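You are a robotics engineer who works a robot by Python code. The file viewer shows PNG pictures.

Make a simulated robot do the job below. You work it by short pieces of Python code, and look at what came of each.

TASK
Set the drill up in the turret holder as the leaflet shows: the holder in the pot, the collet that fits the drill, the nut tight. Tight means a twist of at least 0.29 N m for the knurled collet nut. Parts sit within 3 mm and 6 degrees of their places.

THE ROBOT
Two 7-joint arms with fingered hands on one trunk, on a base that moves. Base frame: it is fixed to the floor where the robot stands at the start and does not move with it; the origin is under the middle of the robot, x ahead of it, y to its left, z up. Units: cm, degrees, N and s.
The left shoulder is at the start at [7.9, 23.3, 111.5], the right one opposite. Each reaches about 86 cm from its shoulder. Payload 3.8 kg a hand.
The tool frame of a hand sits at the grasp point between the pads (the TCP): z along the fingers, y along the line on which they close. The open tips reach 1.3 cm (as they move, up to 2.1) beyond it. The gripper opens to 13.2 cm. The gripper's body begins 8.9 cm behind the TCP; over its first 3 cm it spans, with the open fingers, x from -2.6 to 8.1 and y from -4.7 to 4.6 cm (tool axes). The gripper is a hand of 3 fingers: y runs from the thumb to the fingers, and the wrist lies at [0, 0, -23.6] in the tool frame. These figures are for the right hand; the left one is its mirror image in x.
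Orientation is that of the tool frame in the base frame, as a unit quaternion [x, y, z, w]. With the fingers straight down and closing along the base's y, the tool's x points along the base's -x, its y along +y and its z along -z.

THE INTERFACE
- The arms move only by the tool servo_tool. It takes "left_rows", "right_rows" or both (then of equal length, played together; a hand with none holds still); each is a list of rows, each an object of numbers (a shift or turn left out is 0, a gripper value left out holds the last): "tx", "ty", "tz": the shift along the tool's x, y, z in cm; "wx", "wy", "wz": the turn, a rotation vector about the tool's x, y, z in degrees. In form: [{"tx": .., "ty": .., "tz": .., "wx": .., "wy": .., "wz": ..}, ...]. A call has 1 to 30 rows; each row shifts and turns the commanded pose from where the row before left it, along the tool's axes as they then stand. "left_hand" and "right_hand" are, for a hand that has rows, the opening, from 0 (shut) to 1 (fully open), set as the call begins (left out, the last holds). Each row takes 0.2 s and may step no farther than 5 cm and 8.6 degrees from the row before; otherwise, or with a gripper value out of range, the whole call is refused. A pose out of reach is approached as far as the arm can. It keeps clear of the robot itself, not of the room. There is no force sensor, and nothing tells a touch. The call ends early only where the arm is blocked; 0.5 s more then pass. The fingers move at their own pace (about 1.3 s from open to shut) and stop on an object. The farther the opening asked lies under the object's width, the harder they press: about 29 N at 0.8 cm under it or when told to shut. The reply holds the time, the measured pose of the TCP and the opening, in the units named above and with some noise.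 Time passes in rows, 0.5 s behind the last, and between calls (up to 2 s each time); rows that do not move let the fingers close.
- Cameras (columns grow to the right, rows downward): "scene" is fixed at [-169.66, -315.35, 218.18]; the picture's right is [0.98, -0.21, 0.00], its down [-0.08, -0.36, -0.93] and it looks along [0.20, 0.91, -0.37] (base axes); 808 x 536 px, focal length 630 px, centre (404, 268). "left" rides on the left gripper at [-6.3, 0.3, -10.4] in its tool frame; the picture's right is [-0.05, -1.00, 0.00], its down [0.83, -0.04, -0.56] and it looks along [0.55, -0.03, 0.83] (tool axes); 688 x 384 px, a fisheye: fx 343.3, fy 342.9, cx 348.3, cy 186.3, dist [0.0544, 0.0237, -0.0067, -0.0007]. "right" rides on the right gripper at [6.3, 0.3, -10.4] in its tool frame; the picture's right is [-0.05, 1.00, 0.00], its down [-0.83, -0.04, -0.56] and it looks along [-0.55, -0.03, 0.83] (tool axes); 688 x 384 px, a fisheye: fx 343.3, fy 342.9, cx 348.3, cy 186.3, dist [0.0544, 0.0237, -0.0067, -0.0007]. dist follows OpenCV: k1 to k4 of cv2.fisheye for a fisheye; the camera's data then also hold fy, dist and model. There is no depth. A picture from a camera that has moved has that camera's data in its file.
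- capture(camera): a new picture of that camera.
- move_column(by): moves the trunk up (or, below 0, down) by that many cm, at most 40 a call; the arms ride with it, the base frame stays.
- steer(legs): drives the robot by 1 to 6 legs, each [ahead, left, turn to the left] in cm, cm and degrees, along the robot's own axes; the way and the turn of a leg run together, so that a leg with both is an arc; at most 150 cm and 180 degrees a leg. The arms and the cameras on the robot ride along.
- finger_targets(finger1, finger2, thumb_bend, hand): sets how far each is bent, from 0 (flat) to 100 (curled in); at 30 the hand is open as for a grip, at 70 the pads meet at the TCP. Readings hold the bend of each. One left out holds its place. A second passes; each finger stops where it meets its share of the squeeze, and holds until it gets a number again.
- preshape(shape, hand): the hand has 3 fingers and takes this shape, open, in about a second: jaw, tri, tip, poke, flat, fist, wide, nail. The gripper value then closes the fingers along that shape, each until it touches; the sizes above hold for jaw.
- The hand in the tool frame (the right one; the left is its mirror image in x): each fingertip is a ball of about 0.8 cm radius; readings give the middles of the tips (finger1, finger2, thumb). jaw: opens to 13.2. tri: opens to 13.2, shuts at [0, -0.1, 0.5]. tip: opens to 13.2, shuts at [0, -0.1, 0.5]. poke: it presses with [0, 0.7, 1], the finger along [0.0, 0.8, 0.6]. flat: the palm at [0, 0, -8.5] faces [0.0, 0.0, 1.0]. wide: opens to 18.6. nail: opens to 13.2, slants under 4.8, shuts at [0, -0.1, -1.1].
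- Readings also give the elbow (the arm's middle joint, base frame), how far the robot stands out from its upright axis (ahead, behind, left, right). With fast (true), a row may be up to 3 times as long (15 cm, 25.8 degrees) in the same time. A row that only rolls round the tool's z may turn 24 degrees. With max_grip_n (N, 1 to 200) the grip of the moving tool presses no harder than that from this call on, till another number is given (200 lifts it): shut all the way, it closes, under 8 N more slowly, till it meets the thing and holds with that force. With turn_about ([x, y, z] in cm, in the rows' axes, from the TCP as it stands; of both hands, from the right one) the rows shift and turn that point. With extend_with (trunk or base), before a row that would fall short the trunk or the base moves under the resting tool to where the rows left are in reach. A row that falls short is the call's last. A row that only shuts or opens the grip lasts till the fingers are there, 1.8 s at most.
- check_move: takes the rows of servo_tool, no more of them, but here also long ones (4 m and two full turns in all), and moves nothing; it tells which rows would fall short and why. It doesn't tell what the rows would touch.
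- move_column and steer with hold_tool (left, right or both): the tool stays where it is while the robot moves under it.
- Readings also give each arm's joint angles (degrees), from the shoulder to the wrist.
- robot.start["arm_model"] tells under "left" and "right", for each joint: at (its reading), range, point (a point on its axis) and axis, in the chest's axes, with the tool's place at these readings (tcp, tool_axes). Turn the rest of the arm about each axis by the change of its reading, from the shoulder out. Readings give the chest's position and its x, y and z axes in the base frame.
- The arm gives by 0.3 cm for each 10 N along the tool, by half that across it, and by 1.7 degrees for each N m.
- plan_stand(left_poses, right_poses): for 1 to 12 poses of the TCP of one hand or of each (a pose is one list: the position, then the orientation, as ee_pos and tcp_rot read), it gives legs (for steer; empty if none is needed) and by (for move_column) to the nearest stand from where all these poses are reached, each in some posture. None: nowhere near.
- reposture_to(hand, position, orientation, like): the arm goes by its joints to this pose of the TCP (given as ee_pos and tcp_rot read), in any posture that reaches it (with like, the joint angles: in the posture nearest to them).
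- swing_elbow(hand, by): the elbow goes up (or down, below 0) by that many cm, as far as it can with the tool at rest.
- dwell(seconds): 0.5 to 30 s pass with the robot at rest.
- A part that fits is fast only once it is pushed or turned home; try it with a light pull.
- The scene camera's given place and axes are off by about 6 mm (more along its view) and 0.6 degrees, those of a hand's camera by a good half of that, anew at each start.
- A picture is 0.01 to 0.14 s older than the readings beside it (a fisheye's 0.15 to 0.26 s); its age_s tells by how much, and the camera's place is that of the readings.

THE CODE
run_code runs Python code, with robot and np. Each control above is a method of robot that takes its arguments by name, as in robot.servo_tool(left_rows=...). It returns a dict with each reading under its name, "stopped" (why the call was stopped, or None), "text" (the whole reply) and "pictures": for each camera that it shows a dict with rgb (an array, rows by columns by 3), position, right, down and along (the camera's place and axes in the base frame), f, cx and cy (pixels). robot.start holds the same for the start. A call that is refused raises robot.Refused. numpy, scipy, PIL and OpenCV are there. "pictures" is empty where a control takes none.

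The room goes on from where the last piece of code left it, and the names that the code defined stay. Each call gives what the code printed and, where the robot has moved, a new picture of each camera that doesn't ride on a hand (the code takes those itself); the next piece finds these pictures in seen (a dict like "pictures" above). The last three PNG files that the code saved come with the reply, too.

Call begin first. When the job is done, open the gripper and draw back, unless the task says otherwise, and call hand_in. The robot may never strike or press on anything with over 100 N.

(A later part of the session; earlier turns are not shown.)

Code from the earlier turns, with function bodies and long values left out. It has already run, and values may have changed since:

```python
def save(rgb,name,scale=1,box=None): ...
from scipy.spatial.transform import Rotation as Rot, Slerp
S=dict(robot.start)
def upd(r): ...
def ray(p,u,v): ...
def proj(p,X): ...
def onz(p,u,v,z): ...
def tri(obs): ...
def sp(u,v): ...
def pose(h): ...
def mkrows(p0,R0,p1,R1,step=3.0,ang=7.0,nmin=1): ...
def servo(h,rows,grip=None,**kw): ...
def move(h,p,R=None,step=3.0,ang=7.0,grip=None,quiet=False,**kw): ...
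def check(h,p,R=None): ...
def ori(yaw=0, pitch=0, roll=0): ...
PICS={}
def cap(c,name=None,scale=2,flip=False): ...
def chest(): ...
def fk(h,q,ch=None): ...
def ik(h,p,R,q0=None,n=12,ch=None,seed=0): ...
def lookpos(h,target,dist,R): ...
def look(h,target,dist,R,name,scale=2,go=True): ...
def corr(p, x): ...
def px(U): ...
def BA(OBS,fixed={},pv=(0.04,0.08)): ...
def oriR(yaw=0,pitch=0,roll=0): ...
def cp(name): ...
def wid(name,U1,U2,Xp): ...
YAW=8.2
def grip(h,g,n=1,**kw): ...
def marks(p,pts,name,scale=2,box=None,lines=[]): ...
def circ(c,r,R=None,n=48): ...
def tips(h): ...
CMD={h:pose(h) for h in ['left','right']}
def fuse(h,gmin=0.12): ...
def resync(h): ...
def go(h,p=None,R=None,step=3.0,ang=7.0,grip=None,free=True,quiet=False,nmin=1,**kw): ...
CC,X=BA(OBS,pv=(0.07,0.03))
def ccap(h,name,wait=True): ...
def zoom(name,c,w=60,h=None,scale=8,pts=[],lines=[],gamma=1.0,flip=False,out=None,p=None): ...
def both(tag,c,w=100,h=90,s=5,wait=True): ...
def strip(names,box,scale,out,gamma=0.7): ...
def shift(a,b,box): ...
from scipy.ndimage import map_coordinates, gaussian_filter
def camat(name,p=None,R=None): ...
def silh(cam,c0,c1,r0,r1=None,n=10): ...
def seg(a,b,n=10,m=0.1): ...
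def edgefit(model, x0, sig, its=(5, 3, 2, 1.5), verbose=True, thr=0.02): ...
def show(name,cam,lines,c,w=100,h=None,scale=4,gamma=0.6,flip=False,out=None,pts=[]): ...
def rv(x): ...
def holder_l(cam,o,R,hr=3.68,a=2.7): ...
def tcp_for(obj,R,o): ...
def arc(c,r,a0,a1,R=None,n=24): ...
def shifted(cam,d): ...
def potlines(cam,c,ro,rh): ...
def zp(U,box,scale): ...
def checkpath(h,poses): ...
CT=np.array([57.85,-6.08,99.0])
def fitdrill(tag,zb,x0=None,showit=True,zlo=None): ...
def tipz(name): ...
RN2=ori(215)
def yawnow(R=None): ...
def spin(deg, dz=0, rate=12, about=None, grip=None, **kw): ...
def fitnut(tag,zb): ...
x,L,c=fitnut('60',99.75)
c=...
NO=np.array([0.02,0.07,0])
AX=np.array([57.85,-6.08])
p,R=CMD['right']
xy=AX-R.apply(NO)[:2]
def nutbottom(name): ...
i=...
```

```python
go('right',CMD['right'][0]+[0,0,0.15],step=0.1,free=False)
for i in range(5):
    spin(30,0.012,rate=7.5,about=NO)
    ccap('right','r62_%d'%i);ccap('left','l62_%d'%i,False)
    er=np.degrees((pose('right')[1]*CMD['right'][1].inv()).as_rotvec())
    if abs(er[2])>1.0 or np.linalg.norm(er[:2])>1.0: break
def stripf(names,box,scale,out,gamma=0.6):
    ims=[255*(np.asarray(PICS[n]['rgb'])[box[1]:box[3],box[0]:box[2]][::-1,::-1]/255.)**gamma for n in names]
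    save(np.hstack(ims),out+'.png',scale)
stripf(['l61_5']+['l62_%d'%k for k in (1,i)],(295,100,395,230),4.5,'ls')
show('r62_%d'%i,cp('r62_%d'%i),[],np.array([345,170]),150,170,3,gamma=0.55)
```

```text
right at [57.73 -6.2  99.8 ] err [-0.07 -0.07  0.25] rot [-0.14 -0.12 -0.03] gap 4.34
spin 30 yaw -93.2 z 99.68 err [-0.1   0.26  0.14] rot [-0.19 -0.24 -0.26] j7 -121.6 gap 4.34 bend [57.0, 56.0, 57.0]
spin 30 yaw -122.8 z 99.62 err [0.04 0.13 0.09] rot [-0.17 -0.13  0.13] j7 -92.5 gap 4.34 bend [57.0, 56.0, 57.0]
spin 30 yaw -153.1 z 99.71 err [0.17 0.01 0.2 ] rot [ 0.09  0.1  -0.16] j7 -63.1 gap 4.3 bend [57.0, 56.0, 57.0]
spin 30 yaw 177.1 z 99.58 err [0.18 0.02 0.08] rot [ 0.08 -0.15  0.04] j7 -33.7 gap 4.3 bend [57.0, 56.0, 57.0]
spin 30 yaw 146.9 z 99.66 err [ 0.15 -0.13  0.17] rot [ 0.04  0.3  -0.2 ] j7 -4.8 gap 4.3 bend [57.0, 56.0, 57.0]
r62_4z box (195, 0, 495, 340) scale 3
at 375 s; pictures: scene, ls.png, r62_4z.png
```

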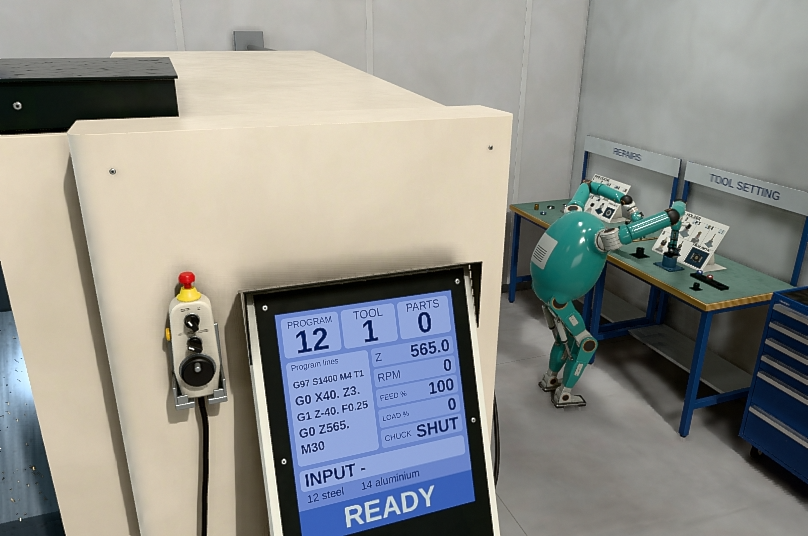

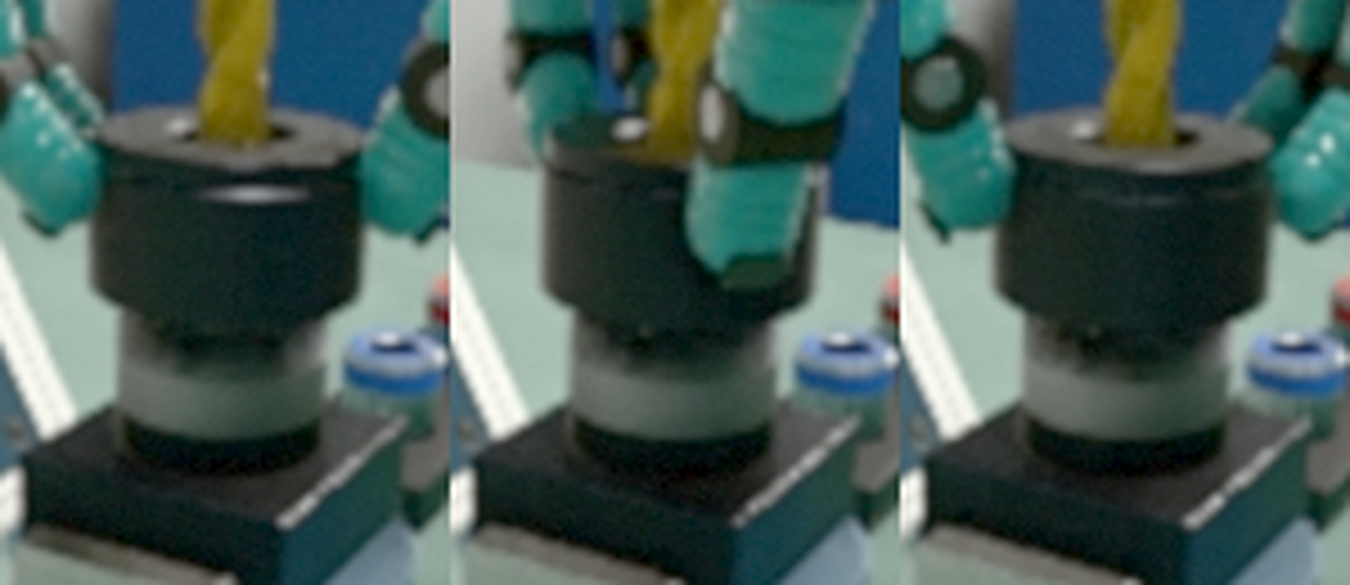

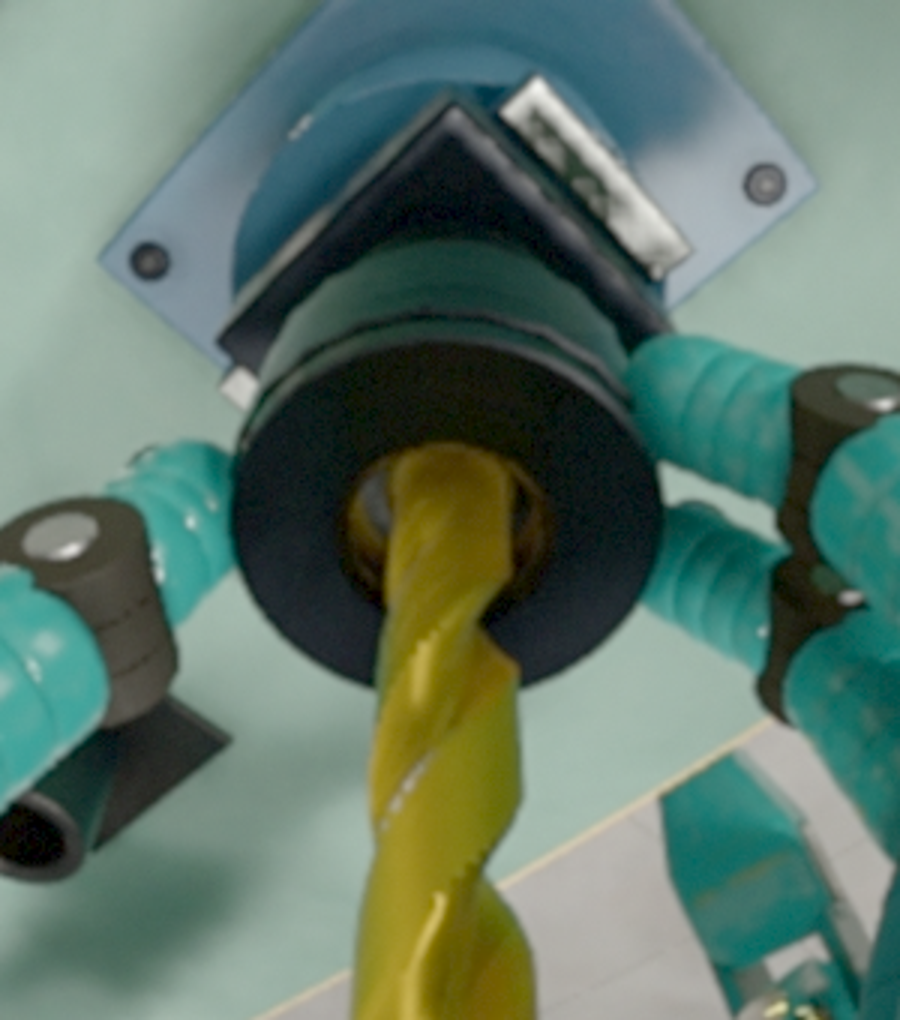

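```python
def nutz(name,z0=100.05,showit=False):
    cl=camat(name,CMD['left'][0],PICS[name]['tcp'][1])
    RF=Rot.from_euler('z',YAW,degrees=True)
    def m(x):
        c2=shifted(cl,x[1:4]);c=np.array([*AX,x[0]]);F=np.array([*AX,94.05]);Rf=Rot.from_euler('z',YAW+x[4],degrees=True)
        out=[arc(c,2.4,-110,-78,n=8),arc(c,2.4,-32,0,n=8),arc(c-[0,0,2.65],2.53,48,75,n=6),arc(c-[0,0,2.65],2.53,175,202,n=6)]
        out+=silh(c2,CT-[0,0,2.9],CT-[0,0,4],1.93,n=8)+[arc(CT-[0,0,4.25],1.93,80,170)]
        out+=[F+Rf.apply(seg([2.73,2.73,0],[2.73,0.8,0],6)),F+Rf.apply(seg([-2.73,-2.73,0],[-2.73,-2.73,-1.8],6)),F+Rf.apply(seg([2.73,2.73,0],[2.73,2.73,-1.0],4))]
        return [(c2,L) for L in out]
    x=edgefit(m,[z0,0,0,0,0],[.5,.1,.1,.2,5],its=(3,2,1.5),verbose=False)
    if showit: show(name,shifted(cl,x[1:4]),[L for c,L in m(x)],CT-[0,0,2],60,65,8,flip=True)
    return x
print(nutz('l61_5'),nutz('l62_4'))
for i in range(4):
    spin(40,0.017,rate=8,about=NO)
    ccap('right','r63_%d'%i);ccap('left','l63_%d'%i,False)
    er=np.degrees((pose('right')[1]*CMD['right'][1].inv()).as_rotvec())
    if abs(er[2])>1.0 or np.linalg.norm(er[:2])>1.0: break
print(nutz('l63_0'),nutz('l63_%d'%i,showit=True))
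stripf(['l61_5','l63_0','l63_%d'%i],(295,100,395,230),4.5,'ls')
```

```text
[99.83  0.26 -0.38 -0.35  3.93] [99.8   0.34 -0.31 -0.34  2.53]
spin 40 yaw 106.7 z 99.64 err [ 0.09 -0.18  0.17] rot [-0.32 -0.13 -0.36] j7 34.5 gap 4.32 bend [57.0, 56.0, 57.0]
spin 40 yaw 67.2 z 99.69 err [ 0.03 -0.2   0.23] rot [-0.12  0.01  0.06] j7 73.1 gap 4.28 bend [57.0, 56.0, 57.0]
spin 40 yaw 27.2 z 99.56 err [ 0.02 -0.07  0.12] rot [-0.33  0.36  0.08] j7 110.5 gap 4.28 bend [57.0, 56.0, 57.0]
spin 40 yaw -13.1 z 99.64 err [-0.05 -0.02  0.22] rot [-0.27 -0.01 -0.2 ] j7 148.9 gap 4.28 bend [57.0, 56.0, 57.0]
l63_3z box (284, 101, 404, 231) scale 8
[99.79  0.27 -0.36 -0.3   3.5 ] [99.71  0.32 -0.45 -0.36  3.47]
at 382 s; pictures: scene, l63_3z.png, ls.png
```

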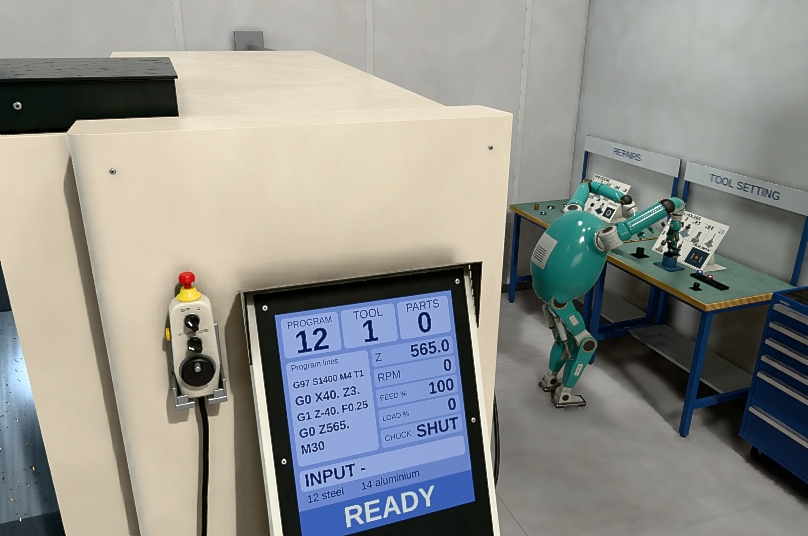

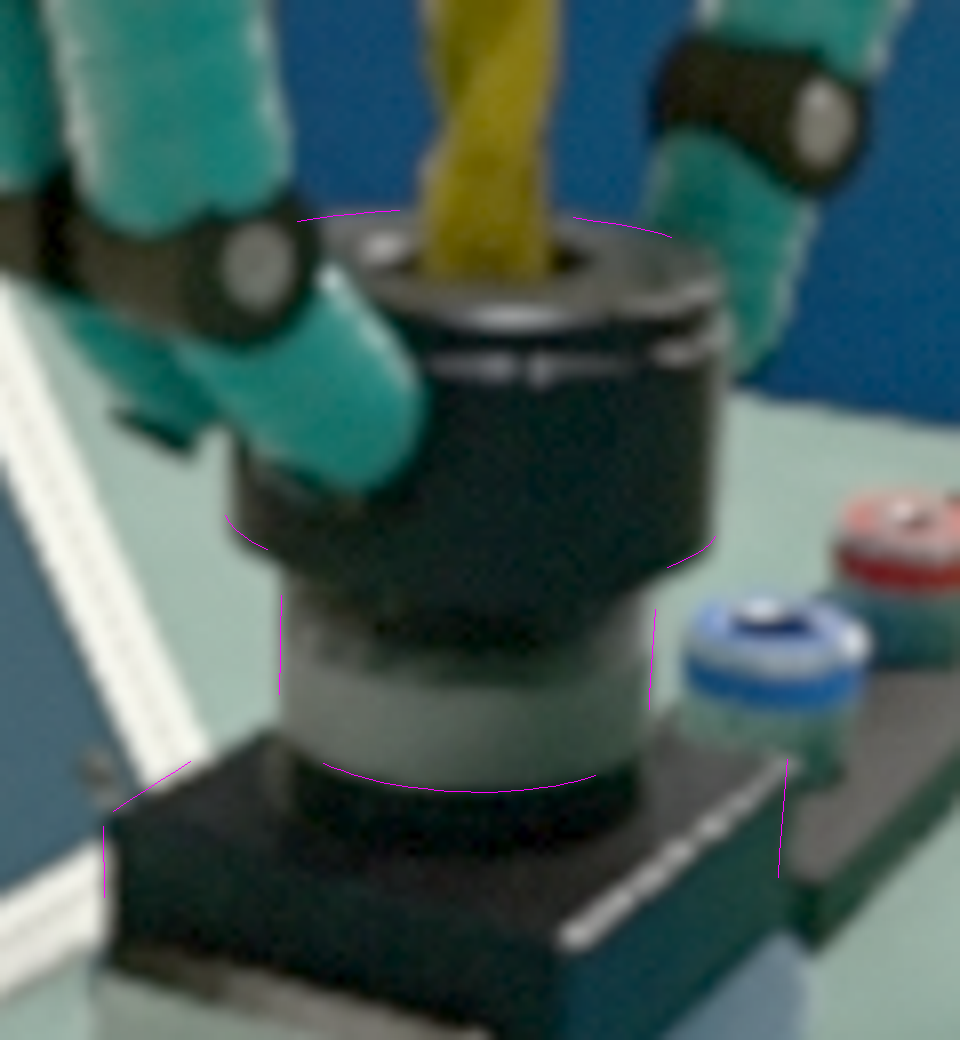

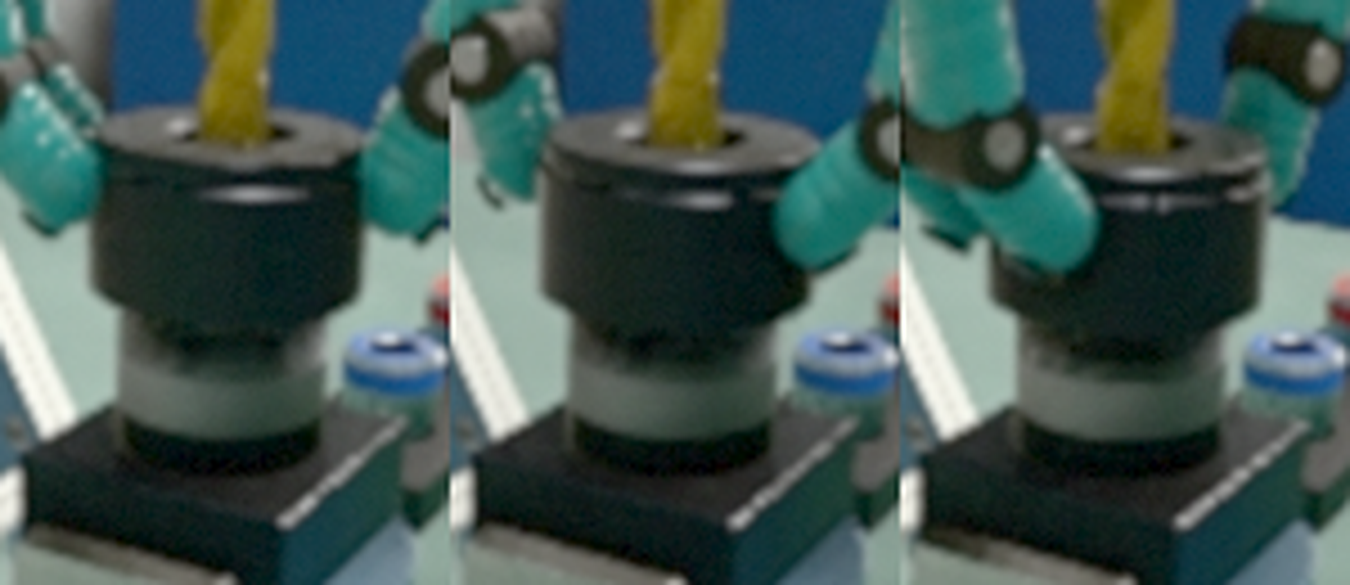

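```python
TURNS=310
def regrip(z,back,force=16):
    go('right',[*CMD['right'][0][:2],z],step=0.1,free=False,quiet=True)
    grip('right',0.5)
    spin(-back,rate=18,about=NO)
    p,R=CMD['right'];go('right',[*(AX-R.apply(NO)[:2]),z],free=False,quiet=True)
    grip('right',0.0,n=6,max_grip_n=force)
def stroke(tag,n=8,deg=39,lim=0.6):
    global TURNS
    for i in range(n):
        spin(deg,0.15*deg/360,rate=8,about=NO);TURNS+=deg
        ccap('right','r%s_%d'%(tag,i));ccap('left','l%s_%d'%(tag,i),False)
        er=np.degrees((pose('right')[1]*CMD['right'][1].inv()).as_rotvec())
        if abs(er[2])>lim or np.linalg.norm(er[:2])>1.0: print('TWIST');break
    return i
regrip(99.56,310)
ccap('left','l64');print(nutz('l64',99.7))
go('right',CMD['right'][0]+[0,0,-0.1],free=False)
i=stroke('65')
print(TURNS,nutz('l65_%d'%i,99.6))
stripf(['l61_5','l64','l65_%d'%i],(295,100,395,230),4.5,'ls')
```

```text
right 0.5 gap 6.54 tips [[1.18, 4.11, 0.59], [-1.21, 4.05, 0.45], [-0.04, -4.18, 0.45]] bend [50.0, 50.0, 50.0] pos [57.86, -6.08, 99.92]
spin -310 yaw -63.1 z 99.58 err [ 0.03 -0.08  0.02] rot [ 0.01 -0.08 -0.19] j7 -151.4 gap 6.56 bend [50.0, 50.0, 50.0]
right 0.0 gap 4.35 tips [[1.22, 3.13, 0.41], [-1.23, 3.07, 0.5], [0.04, -2.94, 0.4]] bend [56.0, 57.0, 57.0] pos [57.84, -6.21, 99.55]
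[99.67  0.31 -0.44 -0.35  3.26]
right at [57.84 -6.21 99.55] err [ 0.04 -0.08  0.09] rot [ 0.01 -0.08 -0.03] gap 4.35
spin 39 yaw -101.9 z 99.7 err [-0.11  0.01  0.26] rot [-0.13 -0.16 -0.03] j7 -112.9 gap 4.35 bend [56.0, 57.0, 57.0]
spin 39 yaw -141.5 z 99.76 err [0.02 0.07 0.33] rot [-0.28  0.11 -0.56] j7 -74.3 gap 4.34 bend [57.0, 57.0, 57.0]
spin 39 yaw -179.9 z 99.61 err [-0.03  0.2   0.2 ] rot [-0.25  0.19  0.02] j7 -36.5 gap 4.35 bend [56.0, 57.0, 57.0]
spin 39 yaw 141.2 z 99.7 err [-0.06  0.01  0.3 ] rot [-0.17  0.01  0.11] j7 1.3 gap 4.28 bend [57.0, 57.0, 57.0]
spin 39 yaw 101.8 z 99.68 err [-0.05  0.01  0.3 ] rot [-0.17 -0.1  -0.33] j7 39.6 gap 4.28 bend [57.0, 57.0, 57.0]
spin 39 yaw 63.2 z 99.62 err [ 0.04 -0.01  0.26] rot [-0.02  0.08  0.09] j7 76.4 gap 4.31 bend [57.0, 57.0, 57.0]
spin 39 yaw 23.8 z 99.6 err [-0.02 -0.05  0.25] rot [-0.   -0.03 -0.33] j7 114.3 gap 4.31 bend [57.0, 57.0, 57.0]
spin 39 yaw -15.1 z 99.54 err [ 0.12 -0.09  0.21] rot [-0.02  0.08 -0.16] j7 150.4 gap 4.3 bend [57.0, 57.0, 57.0]
622 [99.5   0.02  0.02 -0.1   0.24]
at 406 s; pictures: scene, ls.png
```

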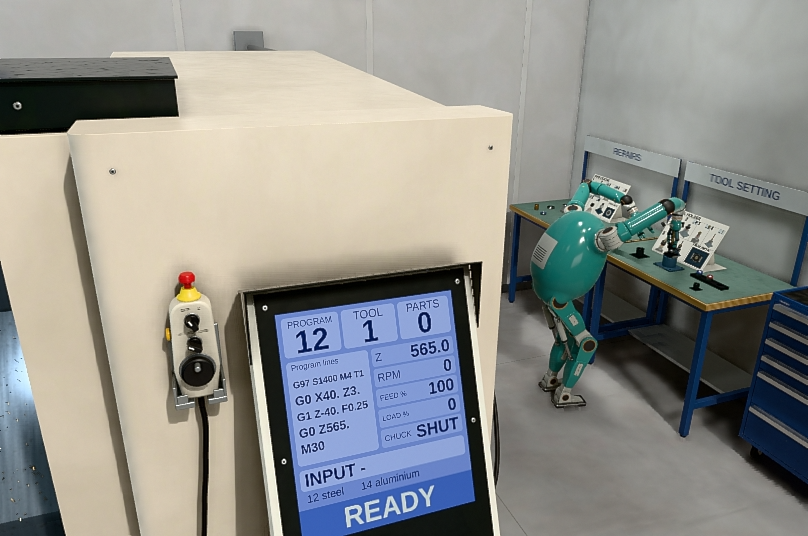

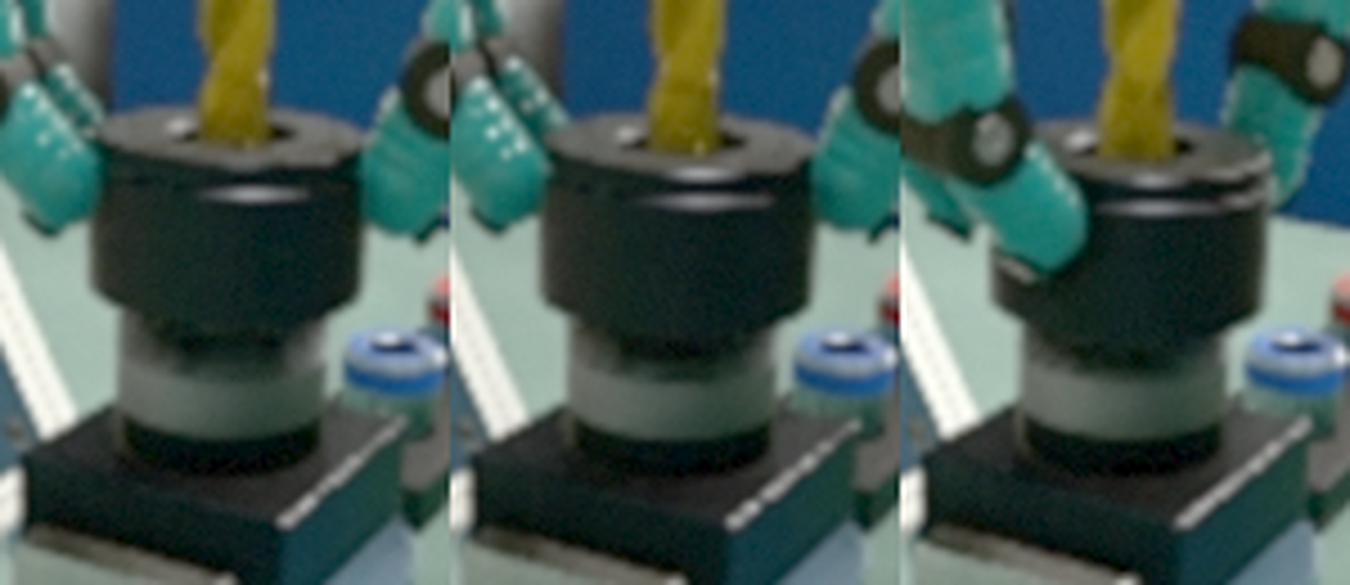

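```python
regrip(99.3,312)
ccap('left','l66')
go('right',CMD['right'][0]+[0,0,-0.05],free=False)
i=stroke('67')
print(TURNS)
stripf(['l64','l66','l67_%d'%i],(295,100,395,230),4.5,'ls')
```

```text
right 0.5 gap 6.55 tips [[1.25, 4.07, 0.62], [-1.12, 3.98, 0.52], [-0.05, -4.15, 0.41]] bend [50.0, 50.0, 50.0] pos [57.82, -6.2, 99.58]
spin -312 yaw -62.9 z 99.72 err [-0.03 -0.13  0.42] rot [ 0.01 -0.08 -0.03] j7 -151.4 gap 6.56 bend [50.0, 50.0, 50.0]
right 0.0 gap 4.41 tips [[1.27, 3.05, 0.54], [-1.23, 3.03, 0.57], [0.03, -2.94, 0.42]] bend [56.0, 56.0, 57.0] pos [57.77, -6.09, 99.61]
right at [57.77 -6.09 99.61] err [-0.03  0.04  0.36] rot [-0.08 -0.02 -0.19] gap 4.41
spin 39 yaw -102.0 z 99.52 err [-0.07  0.02  0.29] rot [-0.02  0.08 -0.12] j7 -112.7 gap 4.41 bend [56.0, 57.0, 57.0]
spin 39 yaw -141.0 z 99.53 err [ 0.08 -0.01  0.31] rot [-0.02  0.08 -0.09] j7 -74.5 gap 4.4 bend [57.0, 57.0, 57.0]
spin 39 yaw 179.7 z 99.59 err [ 0.05 -0.03  0.39] rot [-0.02  0.08 -0.44] j7 -35.7 gap 4.41 bend [57.0, 57.0, 57.0]
spin 39 yaw 140.8 z 99.51 err [ 0.11 -0.06  0.32] rot [-0.06  0.33 -0.25] j7 1.6 gap 4.37 bend [57.0, 57.0, 57.0]
spin 39 yaw 101.9 z 99.54 err [0.06 0.01 0.37] rot [-0.2   0.22 -0.17] j7 39.3 gap 4.3 bend [57.0, 57.0, 57.0]
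spin 39 yaw 62.8 z 99.53 err [0.01 0.   0.38] rot [-0.24  0.21 -0.33] j7 77.3 gap 4.32 bend [57.0, 57.0, 57.0]
spin 39 yaw 24.0 z 99.47 err [0.09 0.03 0.33] rot [ 0.06  0.21 -0.08] j7 114.1 gap 4.3 bend [57.0, 57.0, 57.0]
spin 39 yaw -14.9 z 99.47 err [0.11 0.05 0.35] rot [ 0.01  0.31 -0.05] j7 150.3 gap 4.3 bend [57.0, 57.0, 57.0]
934
at 430 s; pictures: scene, ls.png
```

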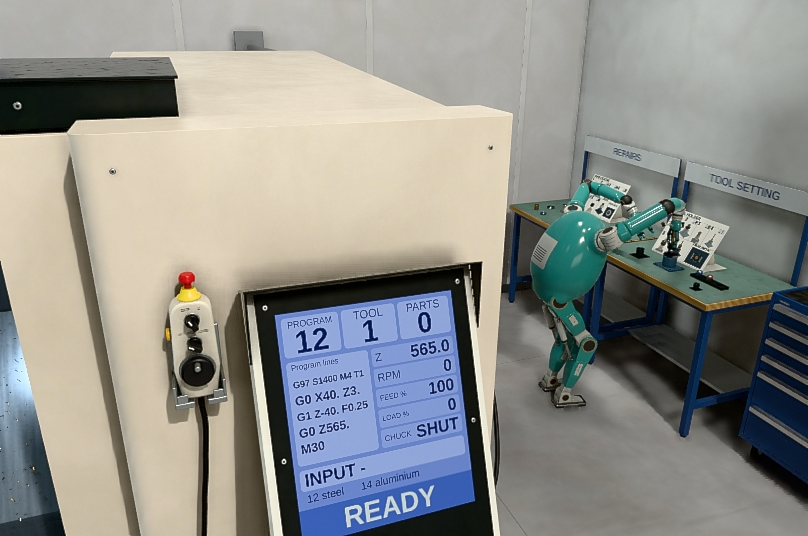

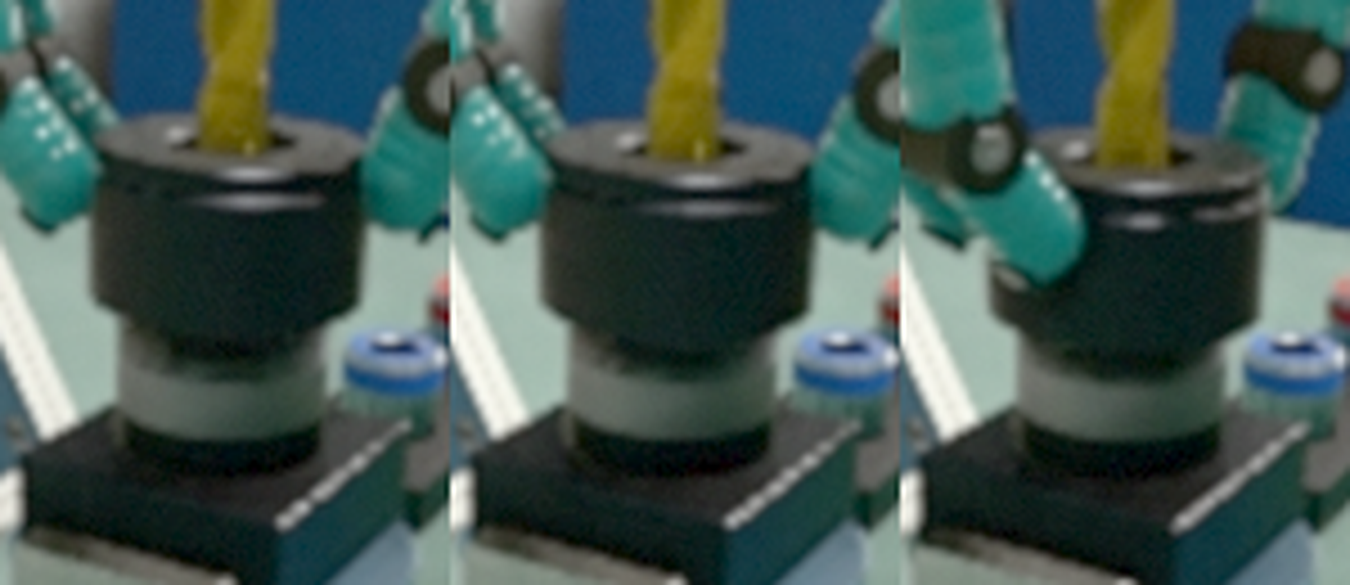

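```python
grip('right',0.5)
spin(-312,rate=18,about=NO)
zs_=[]
for dz in (0.5,0.3,-0.3,-0.5):
    go('right',CMD['right'][0]+[0,0,dz],step=0.2,free=False);zs_.append(S['right_ee_pos'][2]-CMD['right'][0][2])
print(zs_)
ccap('left','l68')
show('l68',cp('l68'),[],CT+[0,0,3],90,110,4.5,flip=True)
```

```text
right 0.5 gap 6.54 tips [[1.26, 4.19, 0.53], [-1.25, 4.09, 0.49], [0.01, -4.19, 0.37]] bend [50.0, 50.0, 50.0] pos [58.01, -6.24, 99.63]
spin -312 yaw -63.2 z 99.73 err [ 0.04 -0.1   0.61] rot [ 0.05 -0.24 -0.28] j7 -151.3 gap 6.59 bend [50.0, 50.0, 50.0]
right at [ 57.82  -6.08 100.32] err [0.02 0.05 0.7 ] rot [ 0.05 -0.24 -0.34] gap 6.59
right at [ 57.79  -6.15 100.53] err [-0.01 -0.02  0.61] rot [ 0.05 -0.24 -0.34] gap 6.59
right at [ 57.89  -6.17 100.27] err [ 0.09 -0.04  0.65] rot [ 0.05 -0.24 -0.34] gap 6.59
right at [57.85 -6.16 99.69] err [ 0.05 -0.03  0.57] rot [ 0.05 -0.24 -0.34] gap 6.59
[np.float64(0.6999998683674562), np.float64(0.609999868367467), np.float64(0.649999868367459), np.float64(0.5699998683674607)]
l68z box (253, 112, 433, 332) scale 4.5
at 439 s; pictures: scene, l68z.png
```

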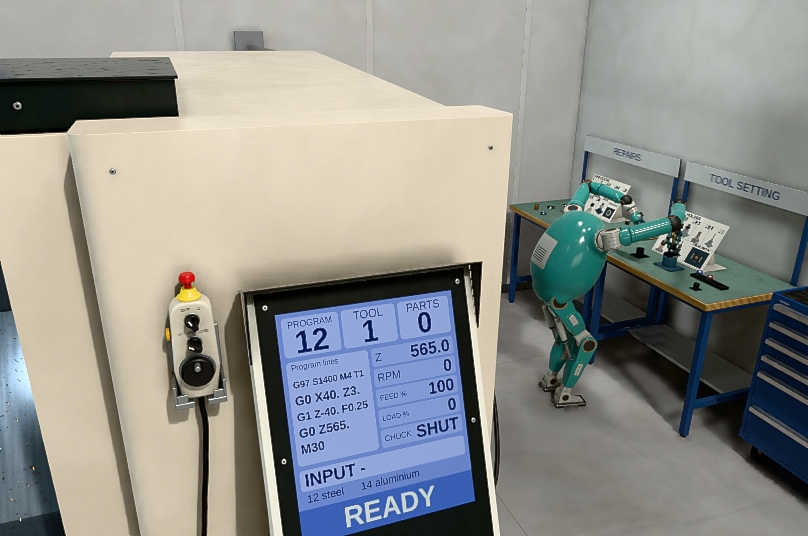

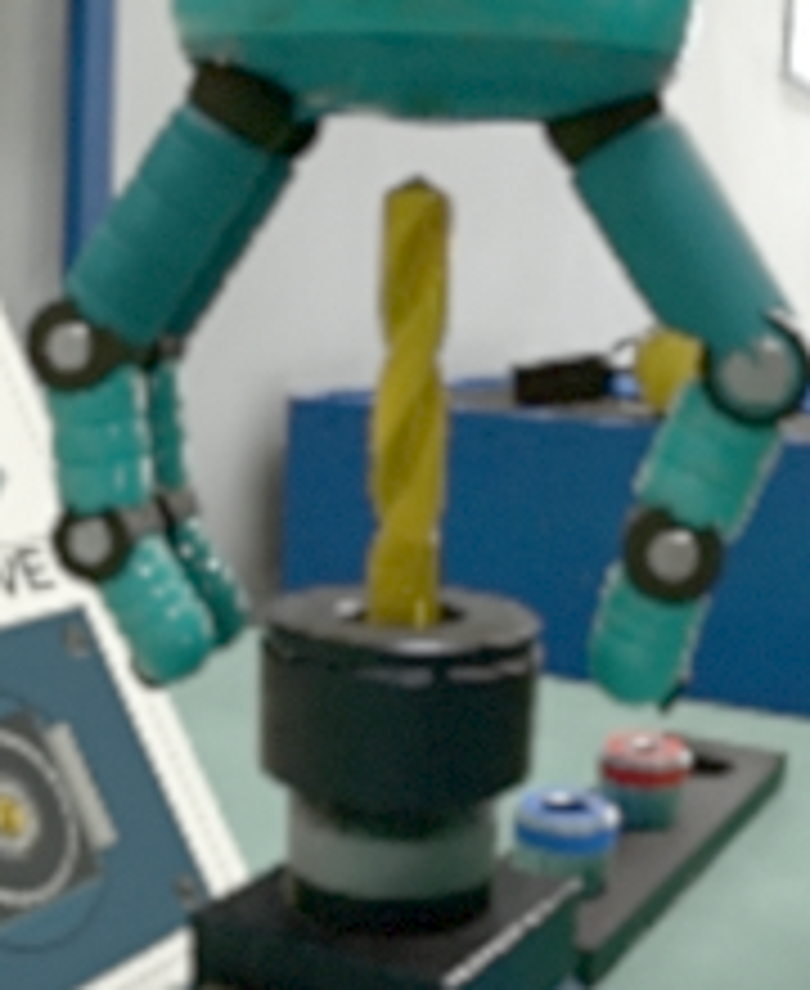

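```python
CMD['right']=(CMD['right'][0]+[0.03,0,0.63],CMD['right'][1])
p,R=CMD['right'];go('right',[*(AX-R.apply(NO)[:2]),99.35],step=0.2,free=False)
grip('right',0.0,n=6,max_grip_n=22)
ccap('left','l69')
i=stroke('70',lim=0.7)
print(TURNS)
stripf(['l68','l69','l70_%d'%i],(295,100,395,230),4.5,'ls')
```

```text
right at [57.78 -6.27 99.26] err [-0.02 -0.14 -0.09] rot [ 0.05 -0.24 -0.34] gap 6.59
right 0.0 gap 4.36 tips [[1.18, 3.02, 0.51], [-1.2, 3.0, 0.51], [-0.03, -2.97, 0.32]] bend [56.0, 57.0, 57.0] pos [57.78, -6.27, 99.22]
spin 39 yaw -102.3 z 99.25 err [ 0.   -0.13 -0.08] rot [-0.13 -0.16 -0.44] j7 -112.2 gap 4.36 bend [56.0, 57.0, 57.0]
spin 39 yaw -141.0 z 99.15 err [-0.   -0.01 -0.17] rot [-0.13  0.04 -0.09] j7 -74.4 gap 4.33 bend [56.0, 57.0, 57.0]
spin 39 yaw 179.8 z 99.14 err [ 0.03  0.01 -0.16] rot [-0.02 -0.04 -0.33] j7 -35.6 gap 4.33 bend [57.0, 57.0, 57.0]
spin 39 yaw 140.8 z 99.14 err [ 0.02 -0.01 -0.15] rot [ 0.23  0.11 -0.25] j7 2.2 gap 4.28 bend [57.0, 57.0, 57.0]
spin 39 yaw 101.9 z 99.21 err [ 0.04  0.07 -0.06] rot [-0.01 -0.08 -0.24] j7 39.4 gap 4.29 bend [57.0, 57.0, 57.0]
spin 39 yaw 62.8 z 99.15 err [ 0.07 -0.04 -0.1 ] rot [ 0.07  0.14 -0.27] j7 77.2 gap 4.28 bend [57.0, 57.0, 57.0]
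spin 39 yaw 24.1 z 99.07 err [ 0.09 -0.08 -0.17] rot [-0.02  0.08  0.03] j7 114.5 gap 4.28 bend [57.0, 57.0, 57.0]
spin 39 yaw -15.2 z 99.18 err [-0.   -0.12 -0.04] rot [-0.01  0.19 -0.27] j7 151.7 gap 4.25 bend [57.0, 57.0, 57.0]
1246
at 458 s; pictures: scene, ls.png
```

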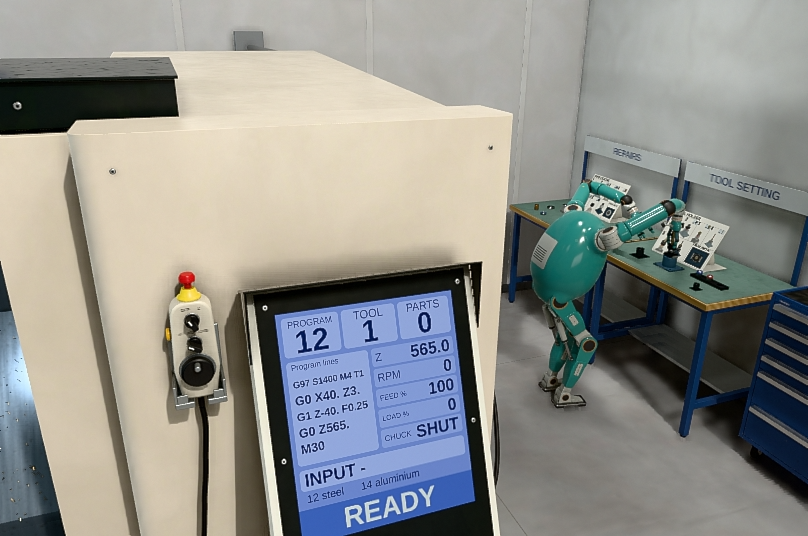

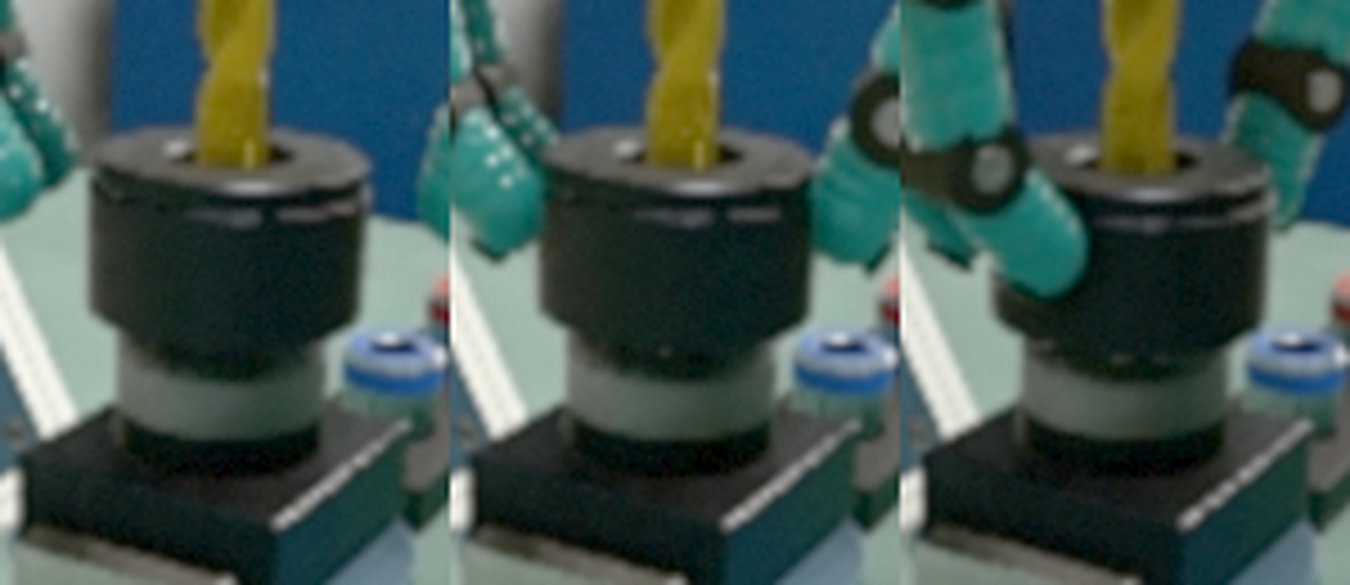

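```python
def regrip(z,back,force=16):
    grip('right',0.5)
    spin(-back,rate=18,about=NO)
    es=[]
    for dz in (0.4,0.3,-0.3,-0.4):
        go('right',CMD['right'][0]+[0,0,dz],step=0.2,free=False,quiet=True);es.append(pose('right')[0]-CMD['right'][0])
    CMD['right']=(CMD['right'][0]+np.mean(es,0)*[0.6,0.6,1],CMD['right'][1]);print('bias',np.mean(es,0))
    p,R=CMD['right'];go('right',[*(AX-R.apply(NO)[:2]),z],step=0.2,free=False)
    grip('right',0.0,n=6,max_grip_n=force)
regrip(99.2,312,200)
ccap('left','l71');ccap('right','r71',False)
i=stroke('72',n=12,deg=26,lim=0.5)
print(TURNS)
stripf(['l69','l71','l72_%d'%i],(295,100,395,230),4.5,'ls')
show('l71',cp('l71'),[],CT+[0,0,3],90,110,3.5,flip=True)
```

```text
right 0.5 gap 6.55 tips [[1.23, 4.03, 0.61], [-1.23, 4.11, 0.58], [-0.02, -4.19, 0.39]] bend [50.0, 50.0, 51.0] pos [57.82, -6.35, 99.33]
spin -312 yaw -63.1 z 99.36 err [-0.15 -0.14  0.14] rot [-0.14 -0.12 -0.19] j7 -151.2 gap 6.56 bend [50.0, 50.0, 50.0]
bias [-0.04 -0.11  0.1 ]
right at [57.77 -5.99 99.24] err [-0.03  0.14  0.04] rot [-0.08 -0.02 -0.28] gap 6.56
right 0.0 gap 4.35 tips [[1.3, 2.87, 0.5], [-1.19, 2.97, 0.54], [-0.01, -3.12, 0.41]] bend [57.0, 57.0, 56.0] pos [57.76, -6.06, 99.09]
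spin 26 yaw -89.2 z 99.08 err [ 0.03  0.07 -0.11] rot [ 0.14 -0.08 -0.29] j7 -125.3 gap 4.35 bend [57.0, 57.0, 56.0]
spin 26 yaw -115.4 z 99.1 err [ 0.08  0.09 -0.08] rot [-0.16 -0.14 -0.52] j7 -99.3 gap 4.35 bend [57.0, 57.0, 56.0]
TWIST
1298
l71z box (253, 112, 433, 332) scale 3.5
at 474 s; pictures: scene, ls.png, l71z.png
```

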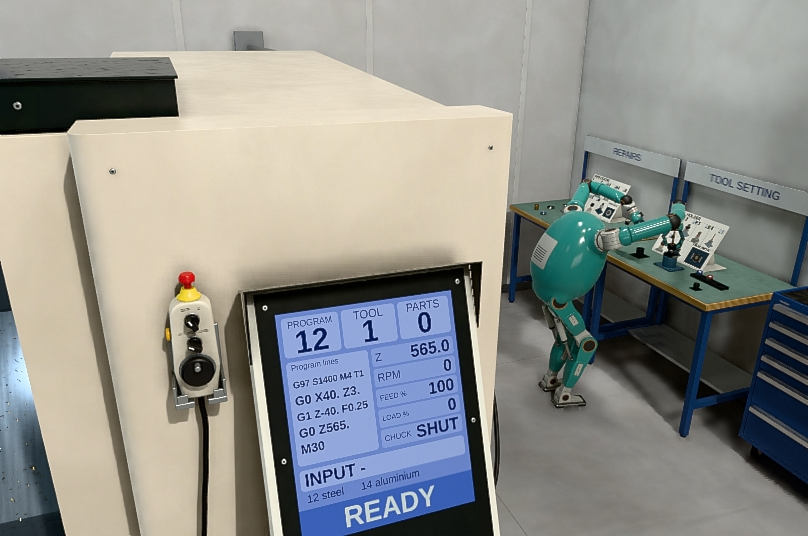

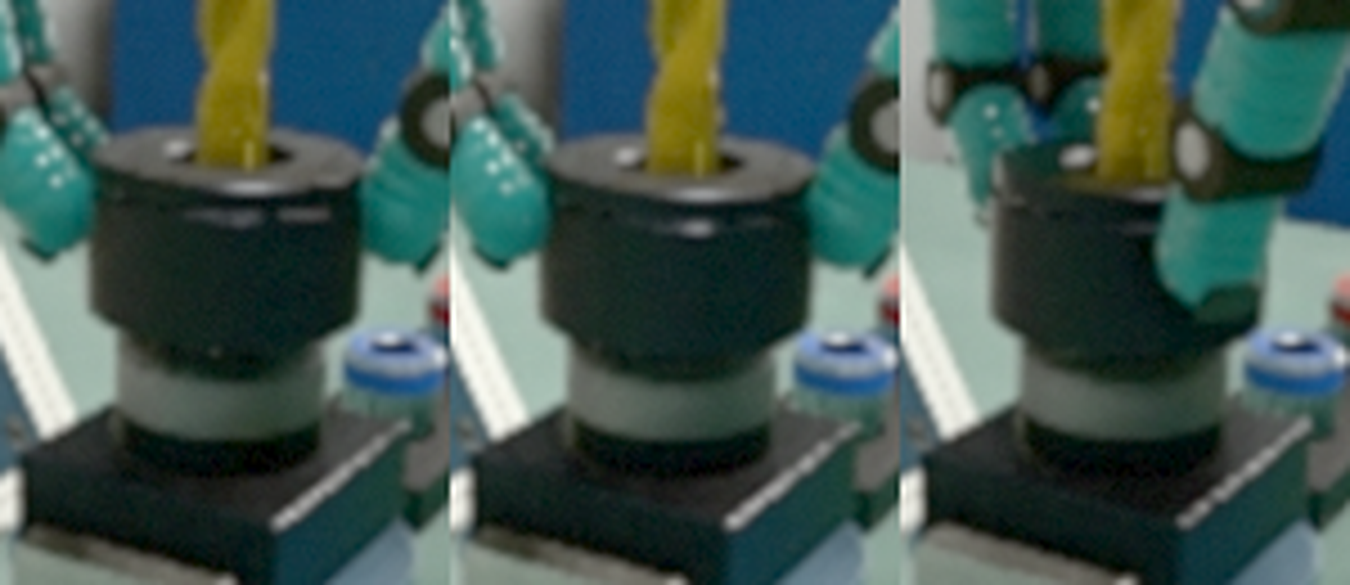

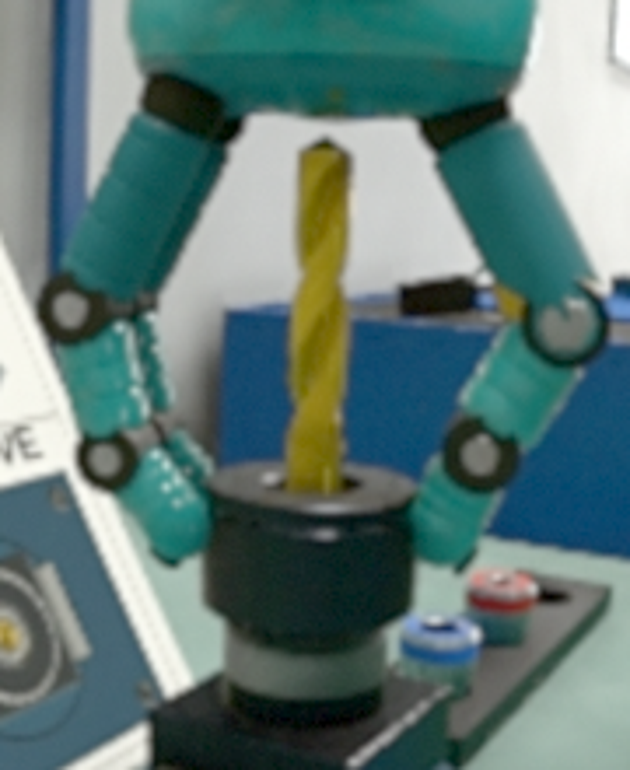

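```python
def stroke(tag,n=8,deg=39,lim=0.3,rate=7):
    global TURNS
    for i in range(n):
        spin(deg,0.15*deg/360,rate=rate,about=NO);TURNS+=deg
        ccap('right','r%s_%d'%(tag,i));ccap('left','l%s_%d'%(tag,i),False)
        er=np.degrees((pose('right')[1]*CMD['right'][1].inv()).as_rotvec())
        if er[2]>lim or np.linalg.norm(er[:2])>1.0: print('TWIST');break
    return i
i=stroke('73',n=10,deg=26)
print(TURNS)
stripf(['l71','l73_%d'%(i//2),'l73_%d'%i],(295,100,395,230),4.5,'ls')
show('r73_%d'%i,cp('r73_%d'%i),[],np.array([345,170]),150,170,3,gamma=0.55)
```

```text
spin 26 yaw -141.4 z 99.1 err [ 0.08  0.04 -0.07] rot [-0.16 -0.21 -0.45] j7 -73.9 gap 4.35 bend [57.0, 57.0, 56.0]
spin 26 yaw -167.6 z 99.01 err [ 0.16 -0.07 -0.15] rot [-0.33 -0.3  -0.7 ] j7 -48.4 gap 4.35 bend [57.0, 57.0, 56.0]
spin 26 yaw 166.8 z 99.02 err [ 0.18 -0.02 -0.13] rot [-0.06 -0.26 -0.31] j7 -23.0 gap 4.35 bend [57.0, 57.0, 56.0]
spin 26 yaw 140.6 z 99.05 err [ 0.19 -0.21 -0.09] rot [ 0.05 -0.07 -0.51] j7 2.3 gap 4.34 bend [58.0, 57.0, 57.0]
spin 26 yaw 114.7 z 99.06 err [ 0.11 -0.24 -0.06] rot [-0.24 -0.05 -0.45] j7 27.4 gap 4.34 bend [58.0, 57.0, 56.0]
spin 26 yaw 88.9 z 98.92 err [ 0.06 -0.27 -0.19] rot [-0.19  0.08 -0.23] j7 52.3 gap 4.34 bend [58.0, 57.0, 56.0]
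spin 26 yaw 62.9 z 98.92 err [ 0.01 -0.24 -0.18] rot [-0.5   0.19 -0.17] j7 76.6 gap 4.34 bend [58.0, 57.0, 56.0]
spin 26 yaw 37.3 z 99.01 err [-0.12 -0.04 -0.08] rot [-0.39  0.08  0.24] j7 101.6 gap 4.34 bend [58.0, 57.0, 56.0]
spin 26 yaw 11.8 z 99.0 err [-0.23 -0.06 -0.08] rot [-0.16  0.29  0.72] j7 125.7 gap 4.29 bend [58.0, 57.0, 57.0]
TWIST
1532
r73_8z box (195, 0, 495, 340) scale 3
at 488 s; pictures: scene, ls.png, r73_8z.png
```

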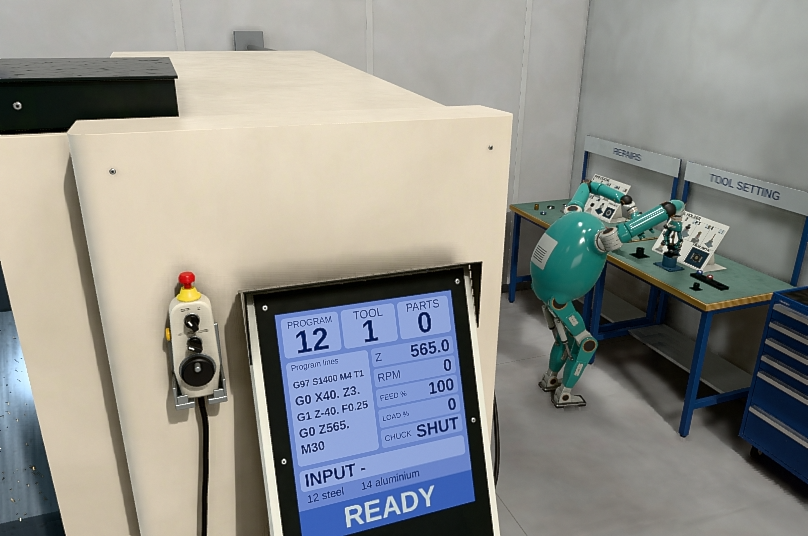

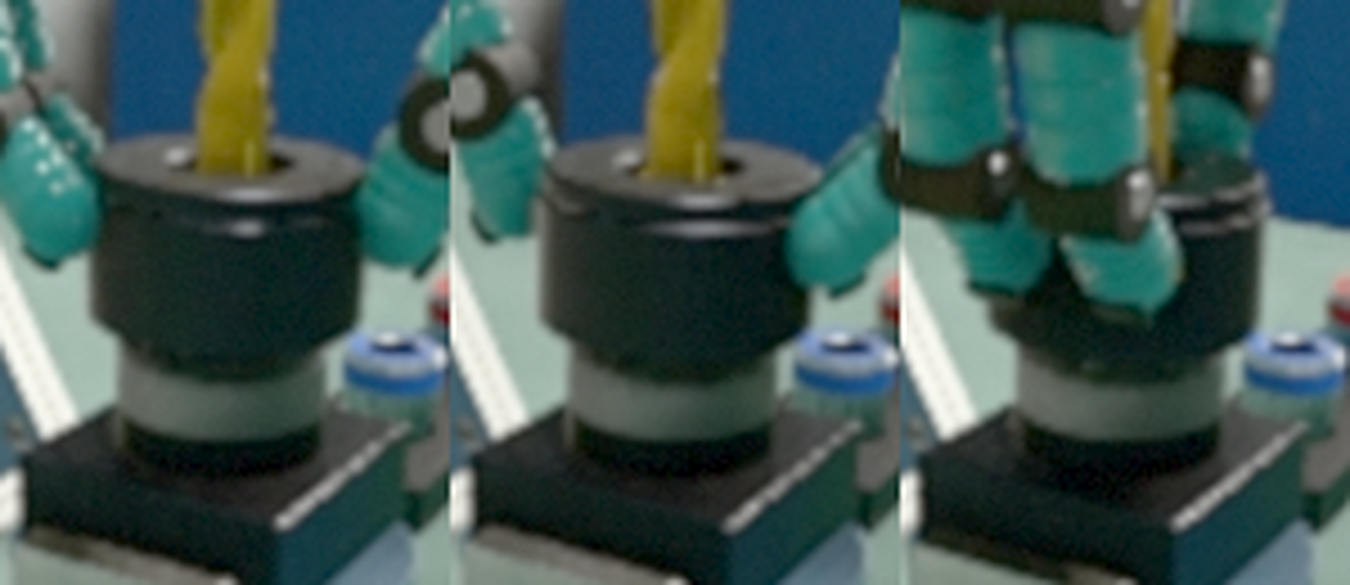

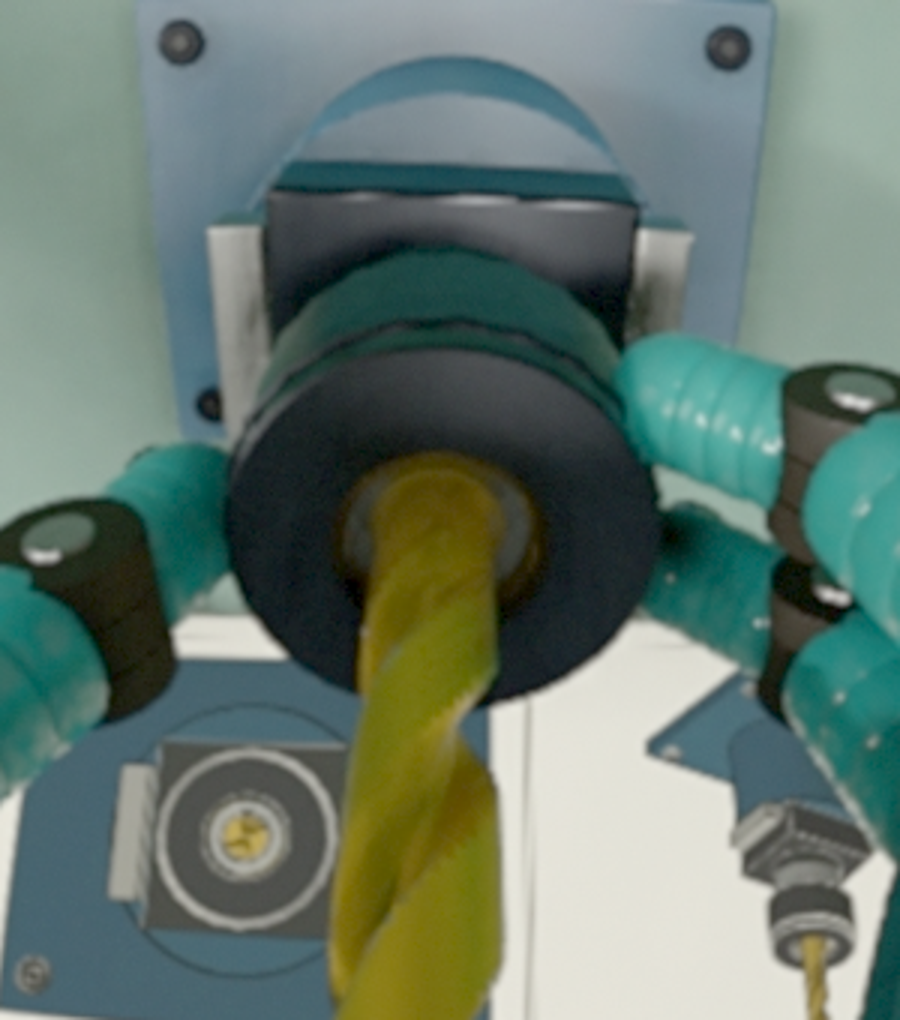

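```python
for k in range(3):
    spin(3,0,rate=1.5,about=NO);TURNS+=3
    ccap('right','r74_%d'%k);ccap('left','l74_%d'%k,False)
def camyaw(n): 
    v=np.array(PICS[n]['right']);return np.degrees(np.arctan2(v[1],v[0]))
y1=camyaw('r74_2');j1=S['right_joint angles']
grip('right',0.5)
ccap('right','r75');ccap('left','l75',False)
print('spring back',y1-camyaw('r75'),j1,S['right_joint angles'],np.degrees((pose('right')[1]*CMD['right'][1].inv()).as_rotvec()))
print(shift('r74_2','r75',(235,3,460,60)))
strip(['r73_8','r74_2','r75'],(225,0,465,250),2,'rs',0.55)
```

```text
spin 3 yaw 9.1 z 99.0 err [-0.25 -0.05 -0.08] rot [-0.15  0.18  0.96] j7 128.5 gap 4.26 bend [58.0, 57.0, 57.0]
spin 3 yaw 6.0 z 99.0 err [-0.26 -0.04 -0.08] rot [-0.25 -0.05  0.86] j7 131.5 gap 4.26 bend [58.0, 57.0, 57.0]
spin 3 yaw 3.0 z 99.02 err [-0.22 -0.03 -0.06] rot [-0.37  0.07  0.88] j7 134.5 gap 4.25 bend [58.0, 57.0, 57.0]
right 0.5 gap 6.5 tips [[1.24, 4.13, 0.51], [-1.18, 4.08, 0.6], [-0.02, -4.22, 0.41]] bend [50.0, 50.0, 50.0] pos [57.88, -6.1, 99.12]
spring back 1.1173505542293611 [143.7, 41.0, -114.0, 71.4, -50.4, 77.8, 134.5] [143.7, 40.8, -114.2, 71.1, -50.3, 77.8, 135.3] [-0.25 -0.04 -0.15]
(array([-0.56, -3.29]), np.float32(0.99990535), np.float32(0.97648174))
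at 493 s; pictures: scene, rs.png
```

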